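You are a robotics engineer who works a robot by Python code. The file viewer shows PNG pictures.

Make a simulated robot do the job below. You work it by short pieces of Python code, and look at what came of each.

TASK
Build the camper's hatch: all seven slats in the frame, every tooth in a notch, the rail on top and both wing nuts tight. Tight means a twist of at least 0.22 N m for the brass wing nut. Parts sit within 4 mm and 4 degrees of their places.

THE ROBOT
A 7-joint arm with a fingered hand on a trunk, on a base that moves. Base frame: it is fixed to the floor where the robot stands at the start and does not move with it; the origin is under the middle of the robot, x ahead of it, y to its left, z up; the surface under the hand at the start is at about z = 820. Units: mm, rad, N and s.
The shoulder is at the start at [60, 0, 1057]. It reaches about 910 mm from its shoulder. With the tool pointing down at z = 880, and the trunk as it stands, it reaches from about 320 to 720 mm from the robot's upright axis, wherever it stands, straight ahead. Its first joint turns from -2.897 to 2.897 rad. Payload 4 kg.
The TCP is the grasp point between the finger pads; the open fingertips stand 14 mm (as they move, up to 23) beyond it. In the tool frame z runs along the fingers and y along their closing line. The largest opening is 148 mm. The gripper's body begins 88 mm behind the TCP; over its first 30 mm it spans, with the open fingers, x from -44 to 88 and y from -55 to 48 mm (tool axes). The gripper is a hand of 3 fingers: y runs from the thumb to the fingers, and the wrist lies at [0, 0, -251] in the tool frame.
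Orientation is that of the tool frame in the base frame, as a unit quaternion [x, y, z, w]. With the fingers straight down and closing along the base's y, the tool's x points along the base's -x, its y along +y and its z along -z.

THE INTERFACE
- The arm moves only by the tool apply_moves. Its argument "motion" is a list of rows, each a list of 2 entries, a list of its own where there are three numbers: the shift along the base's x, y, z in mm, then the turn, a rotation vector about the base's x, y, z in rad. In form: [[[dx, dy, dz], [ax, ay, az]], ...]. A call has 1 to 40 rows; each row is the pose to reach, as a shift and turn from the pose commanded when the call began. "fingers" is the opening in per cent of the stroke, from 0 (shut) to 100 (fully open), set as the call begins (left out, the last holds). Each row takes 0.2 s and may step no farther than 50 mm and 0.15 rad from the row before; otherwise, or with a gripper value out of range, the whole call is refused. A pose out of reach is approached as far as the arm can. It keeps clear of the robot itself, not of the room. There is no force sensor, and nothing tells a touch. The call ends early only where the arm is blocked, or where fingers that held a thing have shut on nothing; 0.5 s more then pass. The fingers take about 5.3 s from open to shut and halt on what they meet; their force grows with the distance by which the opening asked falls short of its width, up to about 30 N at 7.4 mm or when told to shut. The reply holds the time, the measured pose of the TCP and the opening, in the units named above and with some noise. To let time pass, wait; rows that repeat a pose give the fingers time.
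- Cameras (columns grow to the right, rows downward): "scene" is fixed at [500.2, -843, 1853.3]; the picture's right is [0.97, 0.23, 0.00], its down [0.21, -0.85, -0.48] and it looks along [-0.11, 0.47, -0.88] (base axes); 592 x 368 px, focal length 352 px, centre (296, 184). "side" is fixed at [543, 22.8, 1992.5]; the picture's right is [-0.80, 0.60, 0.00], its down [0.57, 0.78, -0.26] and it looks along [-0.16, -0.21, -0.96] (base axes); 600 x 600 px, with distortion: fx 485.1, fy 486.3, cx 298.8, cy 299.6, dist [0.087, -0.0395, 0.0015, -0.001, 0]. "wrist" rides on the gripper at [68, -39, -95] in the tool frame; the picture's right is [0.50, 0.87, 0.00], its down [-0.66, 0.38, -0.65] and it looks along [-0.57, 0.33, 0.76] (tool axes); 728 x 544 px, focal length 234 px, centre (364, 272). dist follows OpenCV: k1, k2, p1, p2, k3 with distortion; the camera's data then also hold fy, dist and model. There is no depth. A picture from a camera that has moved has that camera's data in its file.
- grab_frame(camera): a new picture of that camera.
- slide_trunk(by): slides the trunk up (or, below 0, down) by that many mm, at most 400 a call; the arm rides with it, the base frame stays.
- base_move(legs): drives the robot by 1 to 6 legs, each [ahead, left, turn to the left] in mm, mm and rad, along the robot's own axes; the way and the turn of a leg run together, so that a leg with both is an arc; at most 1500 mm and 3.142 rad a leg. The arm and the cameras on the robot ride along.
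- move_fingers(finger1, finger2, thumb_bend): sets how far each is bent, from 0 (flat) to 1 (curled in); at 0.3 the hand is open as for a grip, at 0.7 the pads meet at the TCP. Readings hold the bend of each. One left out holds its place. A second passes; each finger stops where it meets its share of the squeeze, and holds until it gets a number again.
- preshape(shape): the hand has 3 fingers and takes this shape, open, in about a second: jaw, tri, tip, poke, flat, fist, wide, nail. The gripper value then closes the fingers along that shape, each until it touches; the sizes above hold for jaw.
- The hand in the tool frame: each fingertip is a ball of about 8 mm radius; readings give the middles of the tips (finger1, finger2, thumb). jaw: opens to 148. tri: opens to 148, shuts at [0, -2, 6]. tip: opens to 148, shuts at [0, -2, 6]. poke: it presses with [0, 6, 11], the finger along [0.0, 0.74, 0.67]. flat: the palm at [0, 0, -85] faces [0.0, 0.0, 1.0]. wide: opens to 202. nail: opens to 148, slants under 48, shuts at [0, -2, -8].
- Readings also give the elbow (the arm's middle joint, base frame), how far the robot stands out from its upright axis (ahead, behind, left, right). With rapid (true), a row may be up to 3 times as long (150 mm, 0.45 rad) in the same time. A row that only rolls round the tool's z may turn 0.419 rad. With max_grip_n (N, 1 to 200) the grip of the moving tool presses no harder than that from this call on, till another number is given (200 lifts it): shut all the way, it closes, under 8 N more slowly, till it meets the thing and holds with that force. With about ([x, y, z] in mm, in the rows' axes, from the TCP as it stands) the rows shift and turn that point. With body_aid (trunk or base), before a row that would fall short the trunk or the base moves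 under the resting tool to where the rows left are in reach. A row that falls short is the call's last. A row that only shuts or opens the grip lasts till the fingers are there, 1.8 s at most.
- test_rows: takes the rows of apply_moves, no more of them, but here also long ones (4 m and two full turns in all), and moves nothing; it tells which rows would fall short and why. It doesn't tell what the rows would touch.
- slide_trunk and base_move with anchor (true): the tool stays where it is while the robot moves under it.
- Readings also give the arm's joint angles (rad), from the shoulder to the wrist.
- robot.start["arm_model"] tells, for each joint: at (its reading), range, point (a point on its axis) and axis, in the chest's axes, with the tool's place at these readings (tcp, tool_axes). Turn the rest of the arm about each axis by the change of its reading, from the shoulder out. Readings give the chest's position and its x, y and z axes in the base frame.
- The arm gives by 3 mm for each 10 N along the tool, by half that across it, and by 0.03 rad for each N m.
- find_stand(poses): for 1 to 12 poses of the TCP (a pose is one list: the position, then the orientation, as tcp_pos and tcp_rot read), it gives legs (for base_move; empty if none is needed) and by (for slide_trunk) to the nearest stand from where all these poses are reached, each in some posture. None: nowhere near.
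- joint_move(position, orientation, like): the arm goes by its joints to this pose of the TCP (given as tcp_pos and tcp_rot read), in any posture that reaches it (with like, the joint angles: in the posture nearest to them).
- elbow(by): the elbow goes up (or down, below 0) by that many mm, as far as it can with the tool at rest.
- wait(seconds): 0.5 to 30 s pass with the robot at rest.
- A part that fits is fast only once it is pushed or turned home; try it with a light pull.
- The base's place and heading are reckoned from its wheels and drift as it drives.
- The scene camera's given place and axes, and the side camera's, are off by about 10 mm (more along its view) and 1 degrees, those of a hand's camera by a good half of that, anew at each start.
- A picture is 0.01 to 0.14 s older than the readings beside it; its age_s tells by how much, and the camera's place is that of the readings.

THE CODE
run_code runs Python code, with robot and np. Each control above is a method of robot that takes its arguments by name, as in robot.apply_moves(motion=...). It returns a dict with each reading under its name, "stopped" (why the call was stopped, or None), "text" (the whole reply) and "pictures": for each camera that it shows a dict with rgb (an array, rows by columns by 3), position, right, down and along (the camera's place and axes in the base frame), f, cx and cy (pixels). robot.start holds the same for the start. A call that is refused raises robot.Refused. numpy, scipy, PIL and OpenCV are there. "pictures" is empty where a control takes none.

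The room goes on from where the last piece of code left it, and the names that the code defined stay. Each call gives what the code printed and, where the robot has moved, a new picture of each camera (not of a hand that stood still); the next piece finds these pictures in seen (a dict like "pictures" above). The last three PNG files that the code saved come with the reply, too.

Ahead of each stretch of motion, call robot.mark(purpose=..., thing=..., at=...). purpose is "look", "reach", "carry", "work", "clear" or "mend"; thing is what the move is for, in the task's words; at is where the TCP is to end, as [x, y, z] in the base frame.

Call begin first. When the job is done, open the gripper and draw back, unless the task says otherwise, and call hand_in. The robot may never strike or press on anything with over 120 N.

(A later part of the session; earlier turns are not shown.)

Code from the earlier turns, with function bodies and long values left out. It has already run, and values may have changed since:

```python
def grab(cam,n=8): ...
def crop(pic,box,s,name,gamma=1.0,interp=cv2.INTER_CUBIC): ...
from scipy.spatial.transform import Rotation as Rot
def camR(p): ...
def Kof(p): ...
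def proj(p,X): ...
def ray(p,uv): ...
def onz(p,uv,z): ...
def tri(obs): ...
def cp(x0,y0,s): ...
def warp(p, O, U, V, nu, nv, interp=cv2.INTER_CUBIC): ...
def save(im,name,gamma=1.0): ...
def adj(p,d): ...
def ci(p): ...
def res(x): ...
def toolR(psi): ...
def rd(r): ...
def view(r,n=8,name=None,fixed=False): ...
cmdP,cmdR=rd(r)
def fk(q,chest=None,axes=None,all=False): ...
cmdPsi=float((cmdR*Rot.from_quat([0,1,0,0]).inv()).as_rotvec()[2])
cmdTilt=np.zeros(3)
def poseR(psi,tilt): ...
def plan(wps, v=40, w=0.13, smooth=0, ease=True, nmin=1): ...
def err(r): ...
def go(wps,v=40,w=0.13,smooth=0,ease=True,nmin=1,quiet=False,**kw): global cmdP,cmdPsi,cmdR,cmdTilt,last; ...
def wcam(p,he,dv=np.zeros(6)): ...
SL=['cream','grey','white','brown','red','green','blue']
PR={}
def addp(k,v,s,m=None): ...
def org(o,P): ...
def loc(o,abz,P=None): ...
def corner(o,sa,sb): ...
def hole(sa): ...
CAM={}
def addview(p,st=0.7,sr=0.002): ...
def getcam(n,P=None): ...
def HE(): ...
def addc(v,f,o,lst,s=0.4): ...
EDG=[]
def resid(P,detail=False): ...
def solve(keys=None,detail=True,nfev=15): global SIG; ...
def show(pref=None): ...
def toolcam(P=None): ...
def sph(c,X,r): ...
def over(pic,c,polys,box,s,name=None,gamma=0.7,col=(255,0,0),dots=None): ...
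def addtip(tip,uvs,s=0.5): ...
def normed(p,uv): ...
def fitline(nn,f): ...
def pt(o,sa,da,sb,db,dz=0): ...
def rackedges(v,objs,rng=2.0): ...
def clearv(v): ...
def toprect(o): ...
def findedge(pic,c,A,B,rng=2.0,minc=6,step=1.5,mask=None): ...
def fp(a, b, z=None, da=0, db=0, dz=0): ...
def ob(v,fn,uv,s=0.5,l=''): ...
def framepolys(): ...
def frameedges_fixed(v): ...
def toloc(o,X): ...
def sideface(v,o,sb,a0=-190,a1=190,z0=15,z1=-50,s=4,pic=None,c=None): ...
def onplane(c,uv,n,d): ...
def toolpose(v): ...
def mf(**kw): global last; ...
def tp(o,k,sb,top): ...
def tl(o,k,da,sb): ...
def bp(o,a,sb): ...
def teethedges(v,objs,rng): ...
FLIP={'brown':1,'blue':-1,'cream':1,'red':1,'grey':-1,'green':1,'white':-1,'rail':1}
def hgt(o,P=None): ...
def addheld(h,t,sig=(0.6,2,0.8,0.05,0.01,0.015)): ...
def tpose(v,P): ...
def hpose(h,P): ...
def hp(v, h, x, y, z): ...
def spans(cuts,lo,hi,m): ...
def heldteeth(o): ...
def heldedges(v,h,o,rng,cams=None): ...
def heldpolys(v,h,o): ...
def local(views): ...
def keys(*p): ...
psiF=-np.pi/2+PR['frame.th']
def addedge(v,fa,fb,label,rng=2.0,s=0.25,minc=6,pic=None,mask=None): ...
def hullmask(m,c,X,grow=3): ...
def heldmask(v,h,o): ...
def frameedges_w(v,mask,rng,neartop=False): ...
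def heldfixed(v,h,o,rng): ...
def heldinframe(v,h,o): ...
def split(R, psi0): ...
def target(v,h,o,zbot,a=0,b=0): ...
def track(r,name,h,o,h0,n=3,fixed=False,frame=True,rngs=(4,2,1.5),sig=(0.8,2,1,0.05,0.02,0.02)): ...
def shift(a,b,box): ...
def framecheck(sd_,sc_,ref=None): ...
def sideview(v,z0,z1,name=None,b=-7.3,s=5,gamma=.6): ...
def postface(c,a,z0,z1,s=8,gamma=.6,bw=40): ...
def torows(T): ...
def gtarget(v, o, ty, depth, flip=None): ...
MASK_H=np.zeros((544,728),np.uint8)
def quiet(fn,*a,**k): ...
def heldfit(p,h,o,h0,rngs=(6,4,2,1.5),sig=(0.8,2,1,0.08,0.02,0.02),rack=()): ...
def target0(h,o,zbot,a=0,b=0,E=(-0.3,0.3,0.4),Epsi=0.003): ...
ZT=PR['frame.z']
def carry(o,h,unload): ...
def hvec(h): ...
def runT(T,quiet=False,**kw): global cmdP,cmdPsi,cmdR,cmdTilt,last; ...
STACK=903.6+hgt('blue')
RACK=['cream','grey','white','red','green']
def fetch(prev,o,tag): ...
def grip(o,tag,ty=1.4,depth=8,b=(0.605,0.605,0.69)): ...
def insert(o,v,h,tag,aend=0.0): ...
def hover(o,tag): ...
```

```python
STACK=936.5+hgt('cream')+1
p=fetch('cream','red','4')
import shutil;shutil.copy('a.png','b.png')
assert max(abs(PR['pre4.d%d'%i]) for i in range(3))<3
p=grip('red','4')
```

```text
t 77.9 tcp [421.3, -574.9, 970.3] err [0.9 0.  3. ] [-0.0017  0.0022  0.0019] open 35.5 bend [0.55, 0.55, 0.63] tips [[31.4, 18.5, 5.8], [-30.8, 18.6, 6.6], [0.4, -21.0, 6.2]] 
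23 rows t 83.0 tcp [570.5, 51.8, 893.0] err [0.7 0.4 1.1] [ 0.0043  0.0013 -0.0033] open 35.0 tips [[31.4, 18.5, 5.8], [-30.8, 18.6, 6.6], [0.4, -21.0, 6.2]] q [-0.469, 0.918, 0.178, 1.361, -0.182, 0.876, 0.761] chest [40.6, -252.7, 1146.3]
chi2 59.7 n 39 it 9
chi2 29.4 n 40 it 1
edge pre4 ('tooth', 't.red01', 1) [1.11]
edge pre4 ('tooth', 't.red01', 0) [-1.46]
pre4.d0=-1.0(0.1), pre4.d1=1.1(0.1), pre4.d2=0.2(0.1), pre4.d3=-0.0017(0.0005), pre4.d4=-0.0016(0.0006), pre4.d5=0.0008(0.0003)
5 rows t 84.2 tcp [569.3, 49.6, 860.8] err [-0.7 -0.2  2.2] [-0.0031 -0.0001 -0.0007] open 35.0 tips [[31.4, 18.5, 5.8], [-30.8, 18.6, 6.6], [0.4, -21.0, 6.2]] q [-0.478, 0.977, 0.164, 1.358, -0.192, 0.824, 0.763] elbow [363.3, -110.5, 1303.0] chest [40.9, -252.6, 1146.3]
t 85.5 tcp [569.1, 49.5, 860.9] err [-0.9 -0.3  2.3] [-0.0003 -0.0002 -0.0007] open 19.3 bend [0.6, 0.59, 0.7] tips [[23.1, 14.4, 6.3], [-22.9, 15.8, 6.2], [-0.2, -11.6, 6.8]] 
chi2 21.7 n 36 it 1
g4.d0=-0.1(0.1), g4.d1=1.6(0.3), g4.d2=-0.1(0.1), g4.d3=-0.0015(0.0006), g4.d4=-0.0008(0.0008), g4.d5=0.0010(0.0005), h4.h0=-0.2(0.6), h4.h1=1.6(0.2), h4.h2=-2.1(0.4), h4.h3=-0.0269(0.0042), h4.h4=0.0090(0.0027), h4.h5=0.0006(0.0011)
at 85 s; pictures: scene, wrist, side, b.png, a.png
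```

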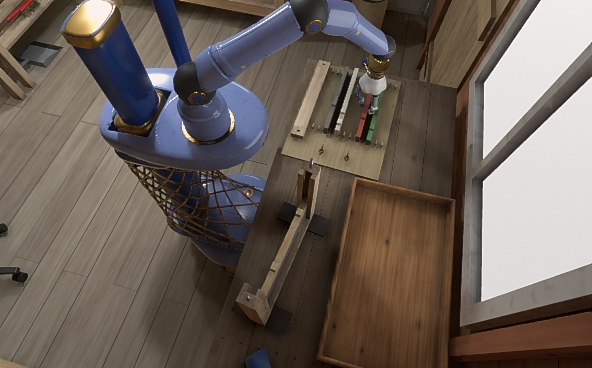

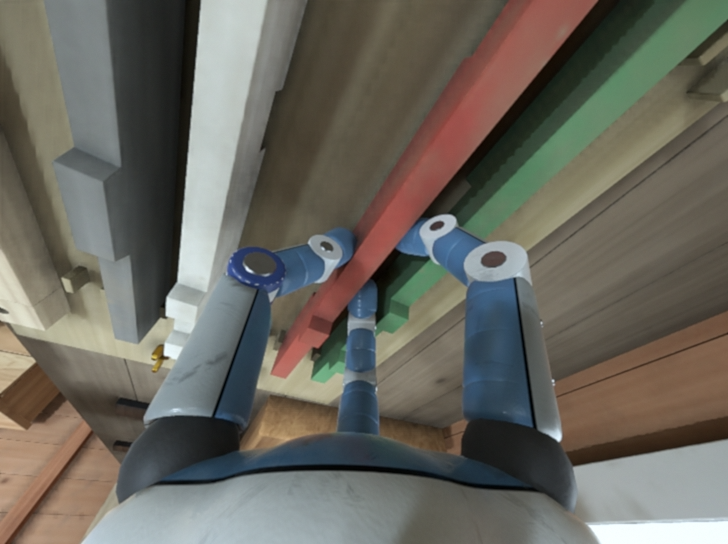

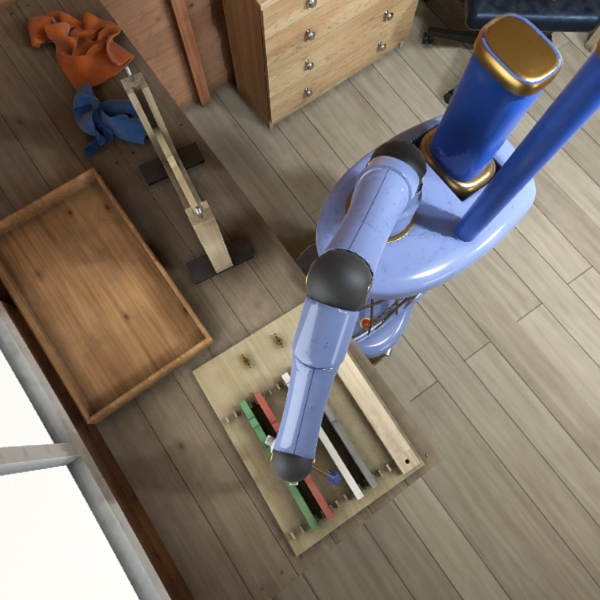

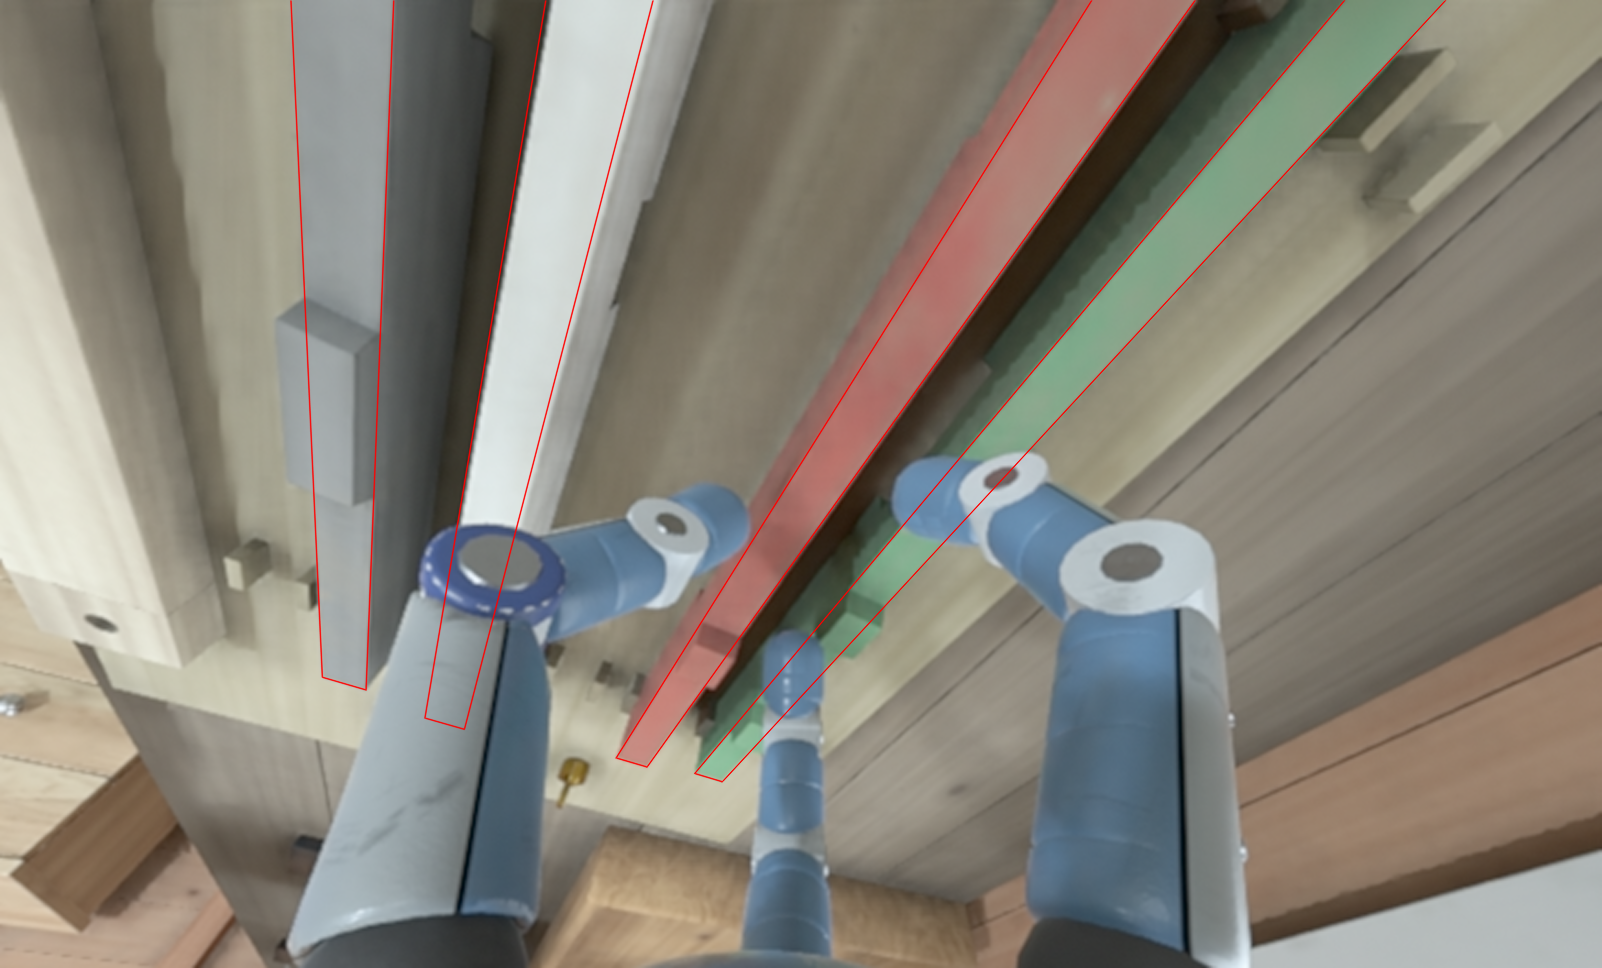

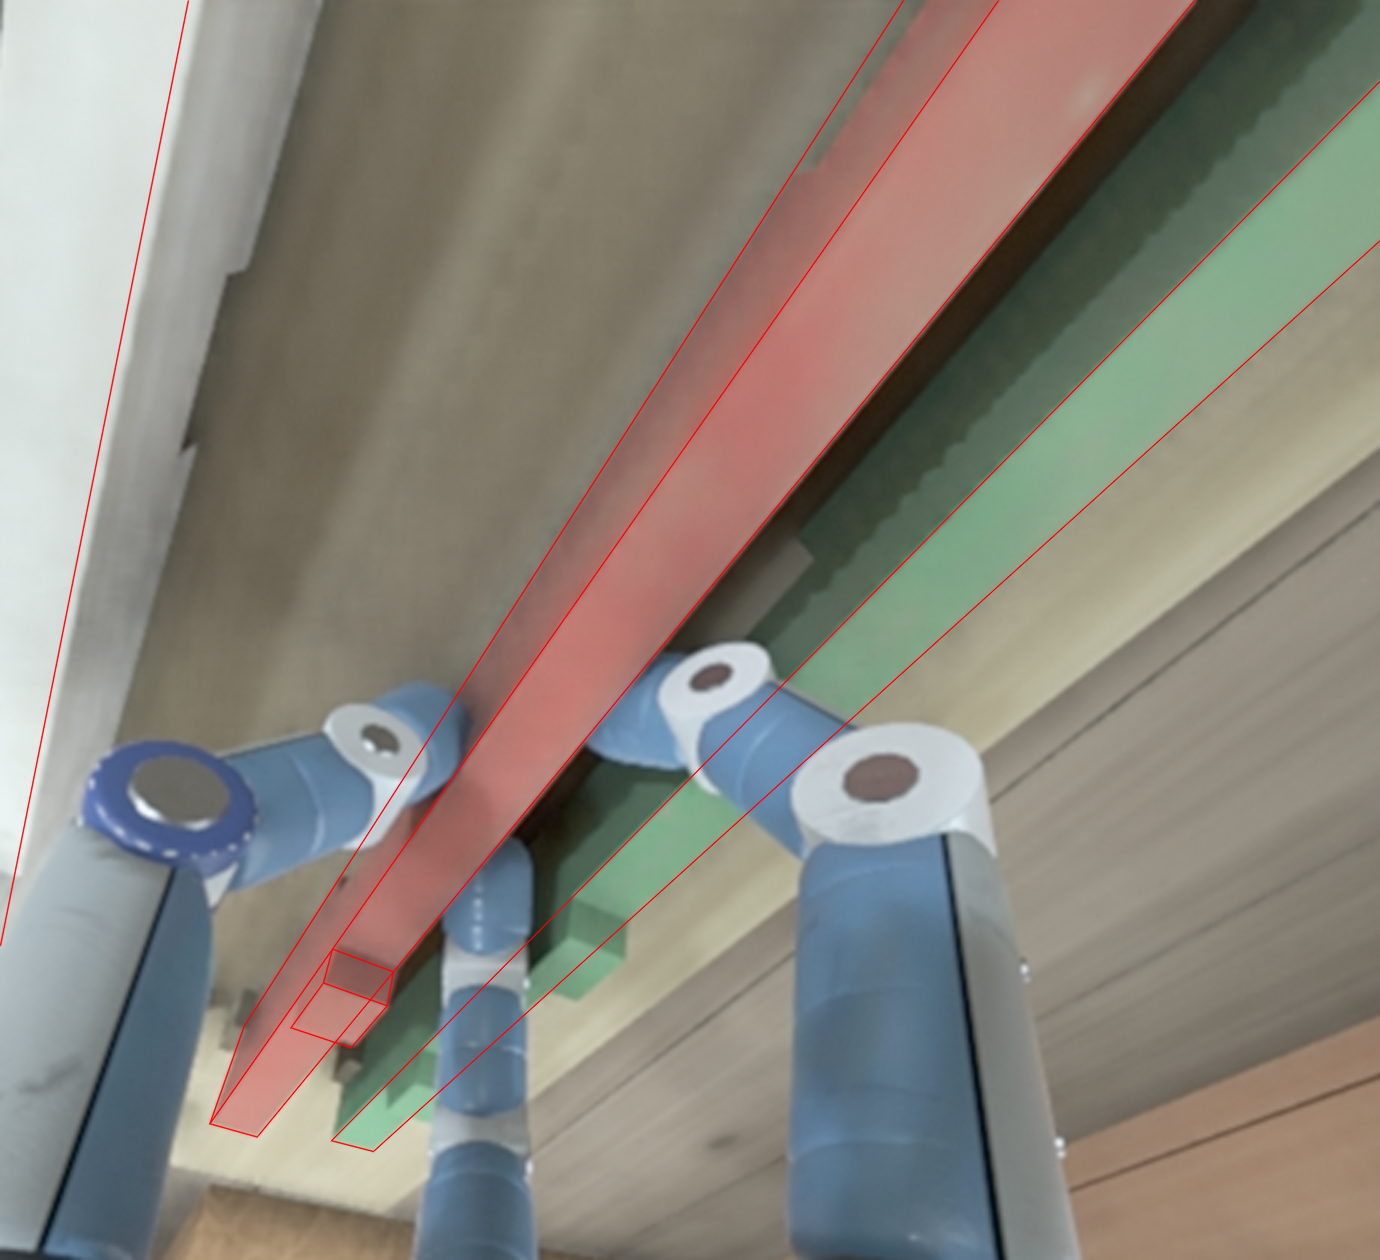

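```python
def okhover(tag,o):
    v='hov'+tag;h='hH'+tag
    n=sum(1 for e in EDG if e[0]==v and e[5][0]=='held');m=sum(1 for e in EDG if e[0]==v and e[5][0]=='fr')
    with local([v]): rr=resid(PR)
    X=np.array([toloc('frame',hp(v,h,x,0,hgt(o))(PR)) for x in(-153,153)])
    ok=n>=6 and m>=5 and (rr**2).mean()<1.5 and np.abs(X[:,1]).max()<5 and abs(X[0,2]-X[1,2])<5 and abs(X[:,0].mean())<3
    print('held edges',n,'frame edges',m,'ms',(rr**2).mean().round(2),ok);return ok
p=hover('red','4')
if okhover('4','red'): p=insert('red','hov4','hH4','4',-0.3)
```

```text
22 rows t 90.3 tcp [420.7, -574.5, 1154.0] err [-0.2  0.   0.2] [-0.0031 -0.0004  0.0035] open 19.8 tips [[21.9, 14.1, 4.8], [-23.3, 13.5, 6.4], [0.1, -11.9, 7.1]] q [0.496, 0.318, -0.356, 1.541, 0.087, 1.316, -0.696] elbow [214.0, -329.1, 1456.0] chest [40.8, -252.8, 1146.3]
chi2 18.1 n 19 it 1
hov4.d0=-1.3(0.5), hov4.d1=0.5(0.6), hov4.d2=-0.4(0.7), hov4.d3=0.0016(0.0017), hov4.d4=0.0031(0.0016), hov4.d5=0.0003(0.0018), hH4.h0=0.6(0.7), hH4.h1=0.3(0.2), hH4.h2=-1.1(0.5), hH4.h3=-0.0380(0.0044), hH4.h4=0.0119(0.0030), hH4.h5=-0.0015(0.0012)
  end -153 top [-152.1   -2.1   38.4] bottom [-152.1   -1.8    5.3]
  end 153 top [153.8  -3.   38.7] bottom [153.9  -2.7   5.6]
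held edges 10 frame edges 2 ms 0.46 False
at 90 s; pictures: scene, wrist, side, b.png
```

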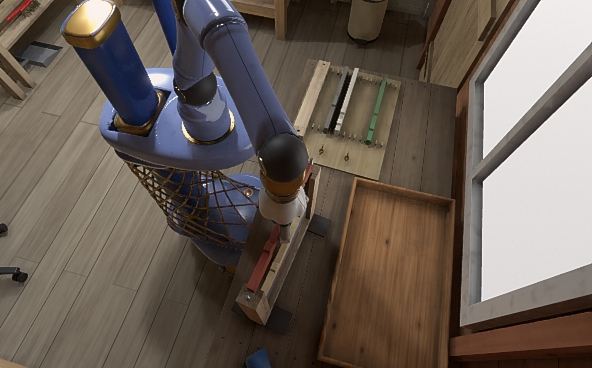

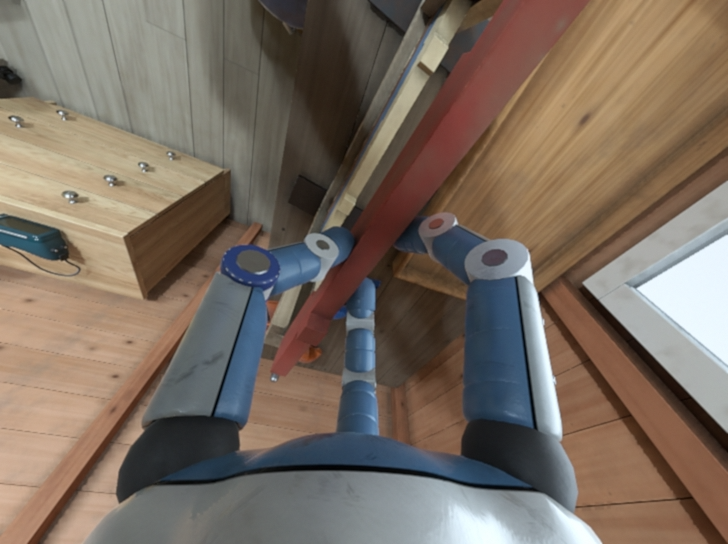

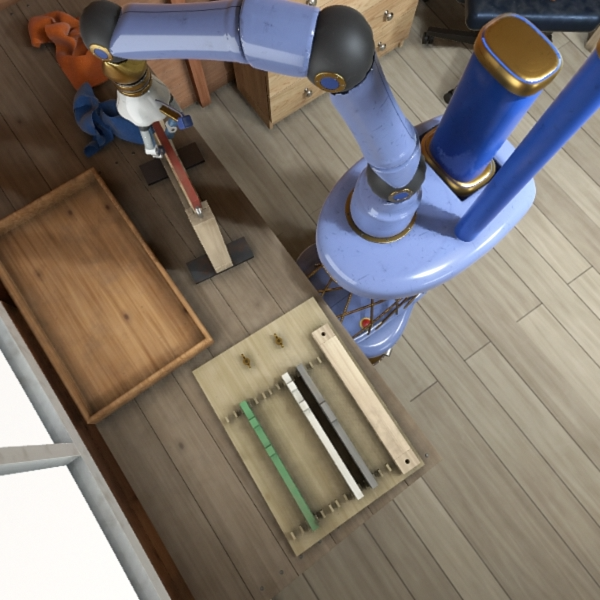

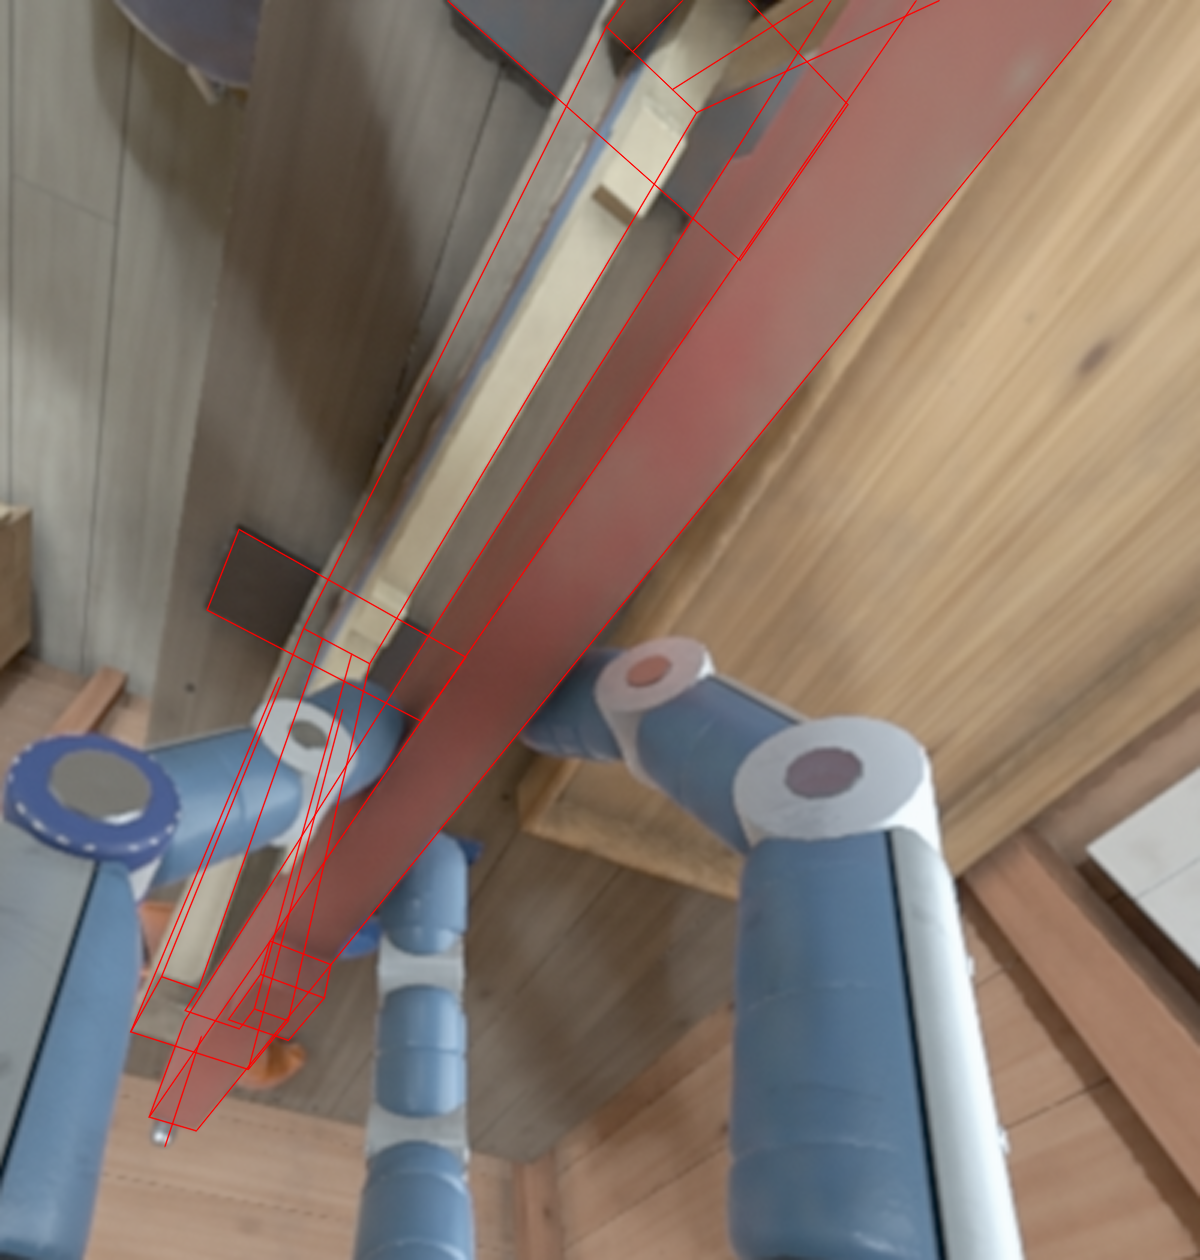

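```python
def refit(name,h,o,h0,rngs=(4,2,1.5),sig=(0.8,2,1,0.05,0.02,0.02)):
    p=CAM[name];addview(p)
    e=0.4*(p['cmd'][0]+[-0.2,0.3,0.8]-rd(p['r'])[0])
    if name.startswith(('hov','ent')):
        for i in range(3): addp('%s.d%d'%(name,i),e[i],0.7)
    addheld(h,h0 if not isinstance(h0,str) else hvec(h0),sig)
    for rng in rngs:
        clearv(name);heldedges(name,h,o,rng)
        m=hullmask(heldmask(name,h,o),getcam(name),[loc('frame',[a,b,z-ZT]) for a in(-153,140) for b in(-7.5,7.5) for z in(863,STACK+2)],3)
        frameedges_w(name,m,min(rng,2))
        with local([name]): quiet(solve,keys(name+'.',h+'.')) if rng!=rngs[-1] else solve(keys(name+'.',h+'.'))
    show((name+'.',h+'.'));heldinframe(name,h,o);return p
def track(r,name,h,o,h0,n=3,fixed=False,**k):
    p=view(r,n,name,fixed);p['mask']=MASK_H;addview(p);return refit(name,h,o,h0,**k)
p=refit('hov4','hH4','red','h4')
over(p,getcam('hov4'),framepolys()+heldpolys('hov4','hH4','red'),(220,0,620,420),3,'b.png')
if okhover('4','red'): p=insert('red','hov4','hH4','4',-0.3)
```

```text
chi2 10.4 n 19 it 1
hov4.d0=0.2(0.5), hov4.d1=0.4(0.6), hov4.d2=0.1(0.7), hov4.d3=0.0010(0.0016), hov4.d4=-0.0006(0.0016), hov4.d5=0.0002(0.0019), hH4.h0=0.6(0.7), hH4.h1=0.3(0.2), hH4.h2=-1.1(0.5), hH4.h3=-0.0379(0.0044), hH4.h4=0.0118(0.0030), hH4.h5=-0.0015(0.0012)
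  end -153 top [-152.    -0.6   38.8] bottom [-152.    -0.2    5.7]
  end 153 top [153.9  -1.5  39.1] bottom [154.   -1.1   6. ]
held edges 10 frame edges 2 ms 0.42 False
at 90 s; pictures: b.png
```

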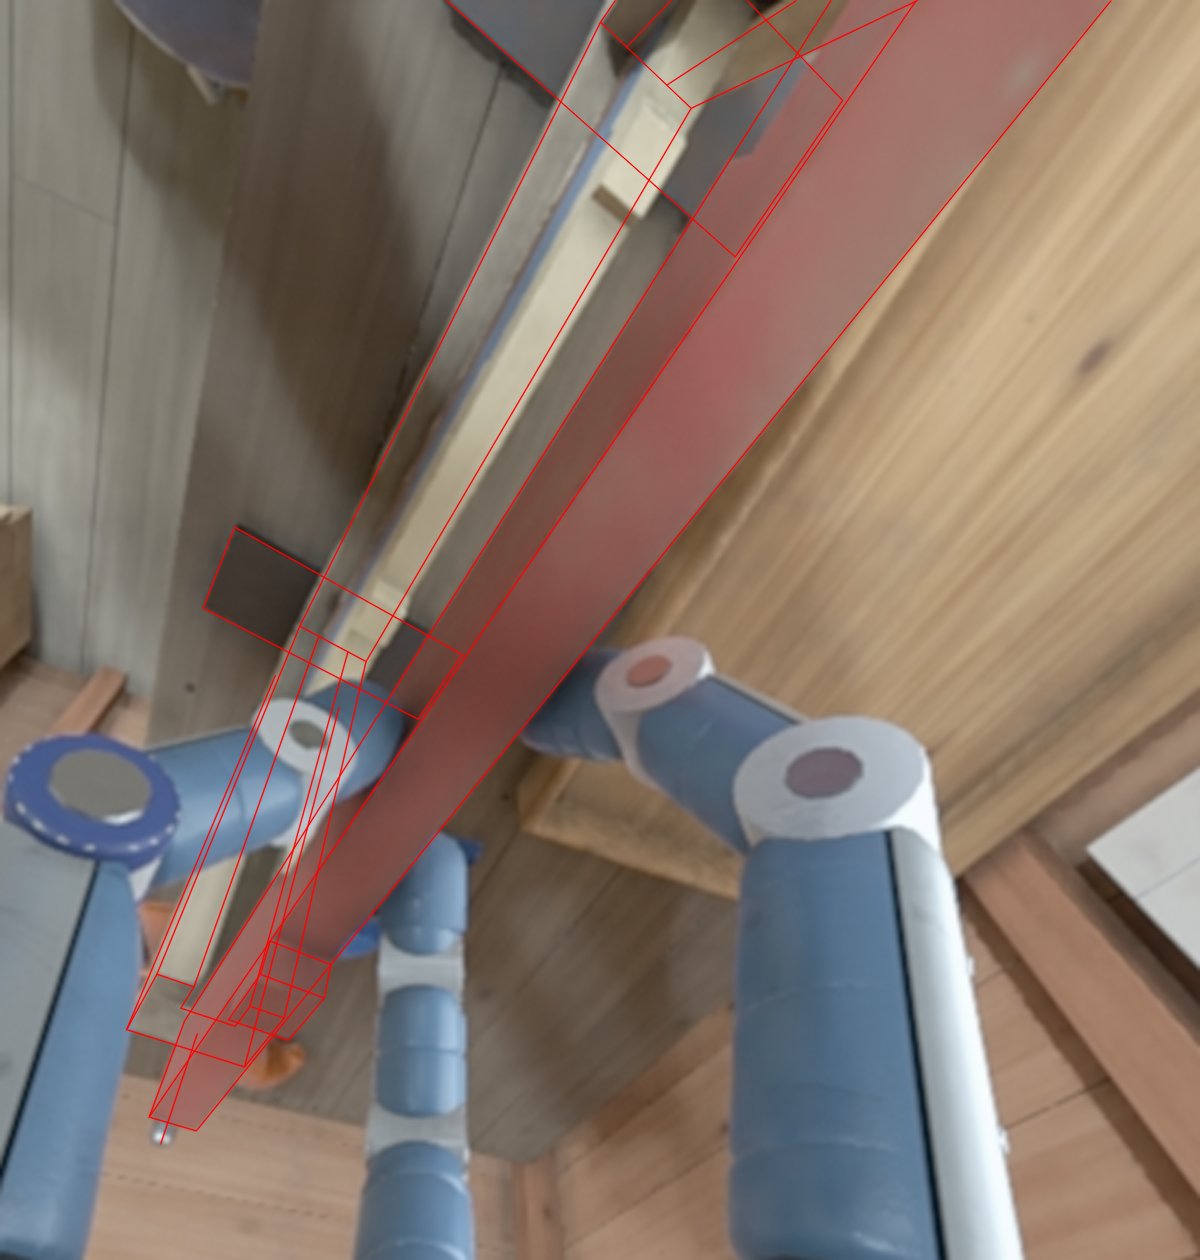

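```python
def fixedcheck(v,h,o,n=4):
    p=CAM[v]
    if 'SD' not in p: p['SD']=grab('side',n);p['SC']=grab('scene',n)
    L=PR['L']/2;T=PR['T']/2;H=hgt(o);out={}
    for cam,key,a,b,l in [('scene','SC',(-L+5,-T,0),(-75,-T,0),'sc near'),('scene','SC',(-L,-4,0),(-L,4,0),'sc end'),('side','SD',(L-25,-T,0),(35,-T,0),'sd near'),('side','SD',(L-25,T,0),(35,T,0),'sd far')]:
        uv,o_=findedge(p[key],getcam(cam),hp(v,h,*a)(PR),hp(v,h,*b)(PR),1.8,3)
        out[l]=round(float(np.median(o_)),2) if len(o_) else None
    print('fixed-camera edge offsets px',out)
fixedcheck('hov1','hb','brown');fixedcheck('hov2','h2b','blue');fixedcheck('hov4','hH4','red')
p=insert('red','hov4','hH4','4',-0.3)
```

```text
fixed-camera edge offsets px {'sc near': 0.15, 'sc end': -0.35, 'sd near': None, 'sd far': -0.25}
fixed-camera edge offsets px {'sc near': -0.45, 'sc end': 1.02, 'sd near': 0.55, 'sd far': -0.55}
fixed-camera edge offsets px {'sc near': -0.1, 'sc end': -0.2, 'sd near': 1.2, 'sd far': None}
5 rows t 91.5 tcp [421.4, -575.2, 1136.7] err [-0.4  0.4  0.8] [ 0.0025  0.0009 -0.0024] open 19.8 tips [[21.9, 14.1, 4.8], [-23.3, 13.5, 6.4], [0.1, -11.9, 7.1]] q [0.497, 0.342, -0.354, 1.562, 0.091, 1.285, -0.691] elbow [224.1, -333.3, 1451.1] chest [40.8, -252.8, 1146.3]
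chi2 8.0 n 19 it 1
ent4.d0=0.7(0.5), ent4.d1=0.2(0.6), ent4.d2=-0.2(0.7), ent4.d3=0.0008(0.0017), ent4.d4=-0.0017(0.0016), ent4.d5=0.0002(0.0019), hE4.h0=1.0(0.6), hE4.h1=0.5(0.2), hE4.h2=-0.9(0.5), hE4.h3=-0.0352(0.0044), hE4.h4=0.0092(0.0030), hE4.h5=-0.0020(0.0012)
  end -153 top [-152.4   -0.3   20.9] bottom [-152.3   -0.4  -12.2]
  end 153 top [153.6   1.3  21.7] bottom [153.7   1.2 -11.4]
10 rows t 94.0 tcp [421.3, -575.4, 1006.0] err [-0.7  1.2  0.8] [-0.0002 -0.001   0.001 ] open 19.8 tips [[22.4, 15.4, 6.1], [-23.5, 15.1, 6.8], [0.4, -10.4, 7.6]] q [0.524, 0.485, -0.319, 1.778, 0.143, 0.923, -0.735] chest [40.5, -252.8, 1146.3]
chi2 16.7 n 21 it 1
edge seat4 ('held', 'near-149') [-0.14 -1.12]
edge seat4 ('held', 'endv') [0.02 0.82]
seat4.d0=-0.2(0.2), seat4.d1=-0.1(0.7), seat4.d2=0.0(0.7), seat4.d3=-0.0001(0.0020), seat4.d4=-0.0002(0.0016), seat4.d5=0.0002(0.0015), hS4.h0=0.4(0.7), hS4.h1=1.3(0.2), hS4.h2=-1.4(0.4), hS4.h3=-0.0285(0.0043), hS4.h4=0.0136(0.0028), hS4.h5=-0.0005(0.0011)
  end -153 top [-153.6    0.6 -108.9] bottom [-153.5    0.4 -142. ]
  end 153 top [ 152.4    0.1 -108.7] bottom [ 152.4   -0.  -141.8]
stack expected -141.3
side nearfoot (array([-0.03, -0.02]), 1.0) scene farpost (array([0.08, 0.09]), 0.94) scene nearfoot (array([0.12, 0.04]), 0.99)
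at 94 s; pictures: scene, wrist, side, a.png
```

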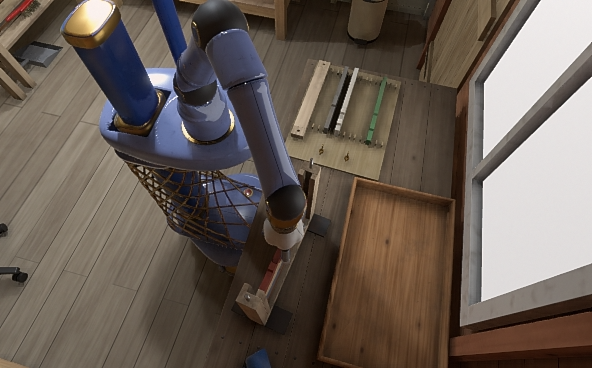

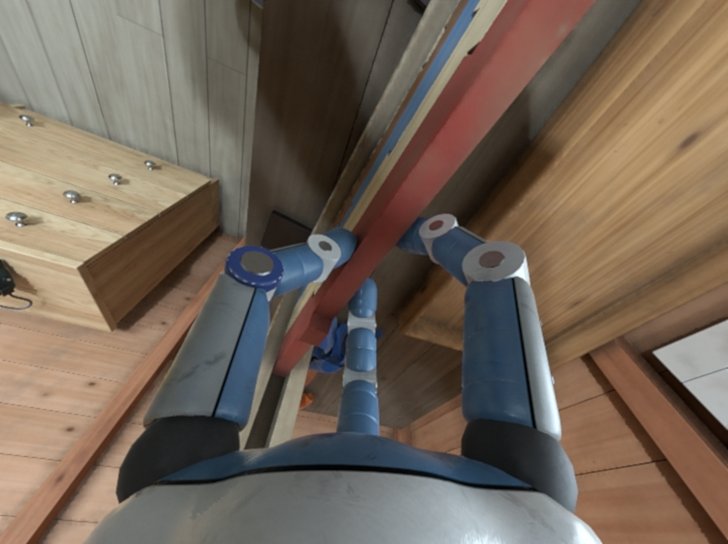

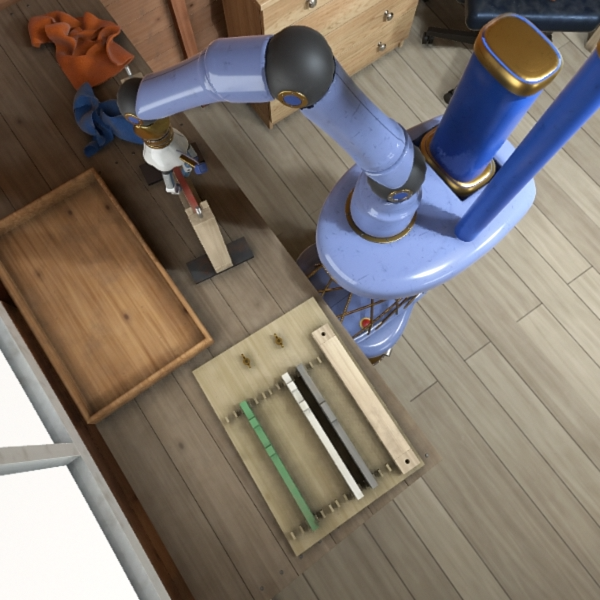

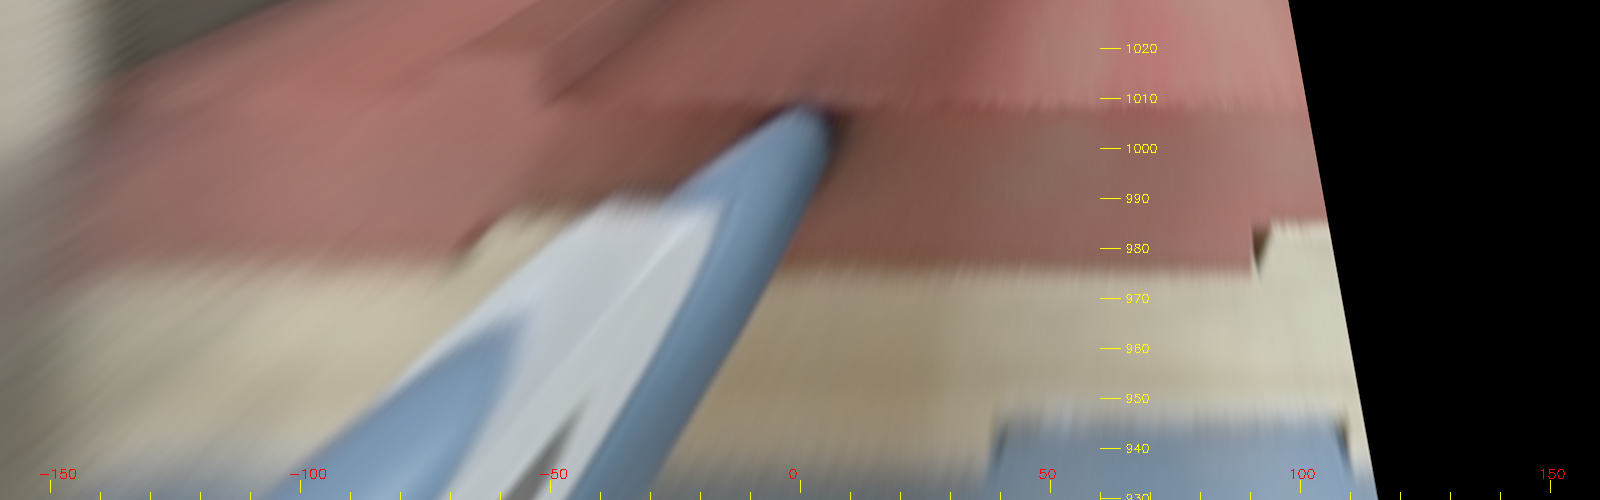

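```python
STACK=974.6+hgt('red')+0.7
PLACE={o:1 for o in SL+['rail']};PLACE['grey']=-1;FLIP['grey']=1
PR['white.x']+=0.8
def frameedges_w(v,mask,rng,neartop=False):
    c=getcam(v);cl=toloc('frame',c['position']);q=1 if cl[0]>0 else -1
    A=lambda fa,fb,l,s=.3,mc=4: addedge(v,fa,fb,('fr',l),rng,s,mc,mask=mask)
    sb=-1 if cl[1]<-22 else (1 if cl[1]>22 else 0)
    for s in(-1,1):
        for b in(-1,1):
            if s==q and b==q: continue
            A(fp((s,'FO'),(b*.95,'FB'),'zf'),fp((s,'FO'),(b*.5,'FB'),'zf'),'foot%d%d'%(s,b),.4,3)
    A(fp((-q,'FO'),(-q,'FB'),'zf',5*q),fp((-q,'FN'),(-q,'FB'),'zf',-5*q),'footend',.4,3)
    for b in(-1,1):
        zz='zf' if b==sb else 'zb'
        A(fp((-.38,'FI'),(b*.5,'FW'),zz),fp((.38,'FI'),(b*.5,'FW'),zz),'sill%d'%b,.5 if zz=='zf' else .3)
        k='FL' if b==sb else 'FI'
        A(fp((-.5*q,k),(b*.5,'FW'),None,0,0,-8),fp((-.5*q,k),(b*.5,'FW'),None,0,0,-200),'farv%d'%b)
        if cl[2]>30:
            A(fp((-.5*q,'FI'),(b*.46,'FW')),fp((-.5*q,'FI'),(b*.28,'FW')),'farcheek%d'%b)
            A(fp((-.5*q,'FL'),(b*.44,'FW')),fp((-.5*q,'FL'),(b*.2,'FW')),'farout%d'%b)
    A(fp((-.5*q,'FI'),(0,'FW'),None,0,-8*q,-30),fp((-.5*q,'FI'),(0,'FW'),None,0,-8*q,-200),'groove',.4)
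def placeR(o): return toolR(-np.pi/2+PR['frame.th']+(np.pi if PLACE[o]<0 else 0)).as_matrix()
def target(v,h,o,zbot,a=0,b=0):
    t,R=tpose(v,PR);cp_,cR=CAM[v]['cmd'];ha,hB=hpose(h,PR)
    X=loc('frame',[a,b,0]);X[2]=zbot+hgt(o)
    Rt=placeR(o)@hB.T;tt=X-Rt@ha
    psi,tilt=split(Rot.from_matrix(Rt@R.T)*cR,cmdPsi)
    return tt+(cp_-t),psi,tilt
def target0(h,o,zbot,a=0,b=0,E=(-0.2,0.4,0.6),Epsi=0.002):
    ha,hB=hpose(h,PR);X=loc('frame',[a,b,0]);X[2]=zbot+hgt(o)
    Rt=placeR(o)@hB.T;psi,tilt=split(Rot.from_matrix(Rt),psiF-(np.pi if PLACE[o]<0 else 0));return X-Rt@ha-np.array(E),psi-Epsi,tilt
def carry(o,h,unload):
    hv=target0(h,o,max(ZT+8,STACK+14));hi=target0(h,o,ZT+62);mid=target0(h,o,ZT+40)
    robot.mark(purpose='carry',thing=o+' slat',at=target0(h,o,STACK)[0].round().tolist())
    g=cmdP+unload;up=[(g+[0,0,3],None),(g+[0,0,60],None),(g+[0,0,110],None)]
    if FLIP[o]<0: wps=up+[([(g[0]+480)/2,-30,1120],cmdPsi-1.1),([505,-170,1216],-0.75),([465,-430,1216],psiF+0.15),hi,mid,hv]
    elif PLACE[o]<0: wps=up+[([500,-30,1120],cmdPsi-1.1),([505,-170,1214],-0.75-np.pi),([465,-430,1214],psiF-np.pi+0.15),hi,mid,hv]
    else: wps=up+[([(g[0]+480)/2,-40,1140],-1.66),([480,-180,1214],-1.69),hi,mid,hv]
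    T=plan(wps,46,0.14,50);tr=robot.test_rows(motion=torows(T))['text'];assert tr.startswith('every'),tr
    return runT(T)
def okhover(tag,o):
    v='hov'+tag;h='hH'+tag
    n=sum(1 for e in EDG if e[0]==v and e[5][0]=='held');m=sum(1 for e in EDG if e[0]==v and e[5][0]=='fr')
    with local([v]): rr=resid(PR)
    X=np.array([toloc('frame',hp(v,h,x,0,hgt(o))(PR)) for x in(-153,153)])
    ok=n>=6 and m>=2 and (rr**2).mean()<1.5 and np.abs(X[:,1]).max()<4 and abs(X[0,2]-X[1,2])<5 and abs(X[:,0].mean())<3 and abs(PR[v+'.d0'])<1.2
    print('held edges',n,'frame edges',m,'ms',(rr**2).mean().round(2),ok);return ok
p=fetch('red','grey','5')
shutil.copy('a.png','b.png')
assert max(abs(PR['pre5.d%d'%i]) for i in range(3))<3
p=grip('grey','5',ty=1.3,depth=8.5,b=(0.602,0.602,0.695))
```

```text
t 95.0 tcp [421.5, -577.0, 1006.9] err [-0.5 -0.4  1.7] [-0.003  -0.0008  0.001 ] open 35.4 bend [0.55, 0.55, 0.63] tips [[31.3, 17.9, 5.5], [-31.0, 18.0, 6.9], [0.0, -22.6, 6.2]] 
22 rows t 99.9 tcp [453.7, 58.1, 895.2] err [-2.5 -0.6  1.2] [-0.0043 -0.0013  0.001 ] open 35.2 tips [[31.3, 17.9, 5.5], [-31.0, 18.0, 6.9], [0.2, -20.8, 6.6]] q [-0.553, 0.717, 0.225, 1.784, -0.246, 0.67, 0.983] chest [41.8, -252.2, 1147.5]
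chi2 10.3 n 28 it 3
chi2 20.7 n 32 it 2
pre5.d0=1.2(0.1), pre5.d1=0.2(0.2), pre5.d2=0.5(0.1), pre5.d3=0.0005(0.0007), pre5.d4=-0.0002(0.0006), pre5.d5=0.0004(0.0005)
5 rows t 101.3 tcp [456.9, 59.1, 862.5] err [-0.4 -0.1  2.7] [ 0.0003 -0.0059  0.0019] open 34.4 tips [[30.7, 16.5, 5.6], [-31.4, 17.8, 5.9], [0.2, -20.8, 6.6]] q [-0.565, 0.789, 0.204, 1.775, -0.257, 0.597, 0.988] elbow [321.9, -102.7, 1355.9] chest [41.5, -252.2, 1147.5]
t 102.6 tcp [456.9, 59.3, 862.2] err [-0.4  0.1  2.4] [ 0.0018 -0.0017  0.0005] open 19.2 bend [0.59, 0.58, 0.69] tips [[22.5, 16.3, 7.4], [-24.9, 17.5, 6.4], [0.3, -10.2, 5.6]] 
chi2 27.3 n 35 it 0
edge g5 ('white', 'long', -1, 102) [0.86 1.16]
g5.d0=-0.7(0.1), g5.d1=0.3(0.4), g5.d2=0.1(0.1), g5.d3=0.0007(0.0006), g5.d4=-0.0012(0.0006), g5.d5=0.0005(0.0006), h5.h0=-0.4(0.5), h5.h1=3.5(0.2), h5.h2=-3.2(0.4), h5.h3=0.0877(0.0041), h5.h4=-0.0040(0.0022), h5.h5=-0.0015(0.0010)
at 103 s; pictures: scene, wrist, side, b.png, a.png
```

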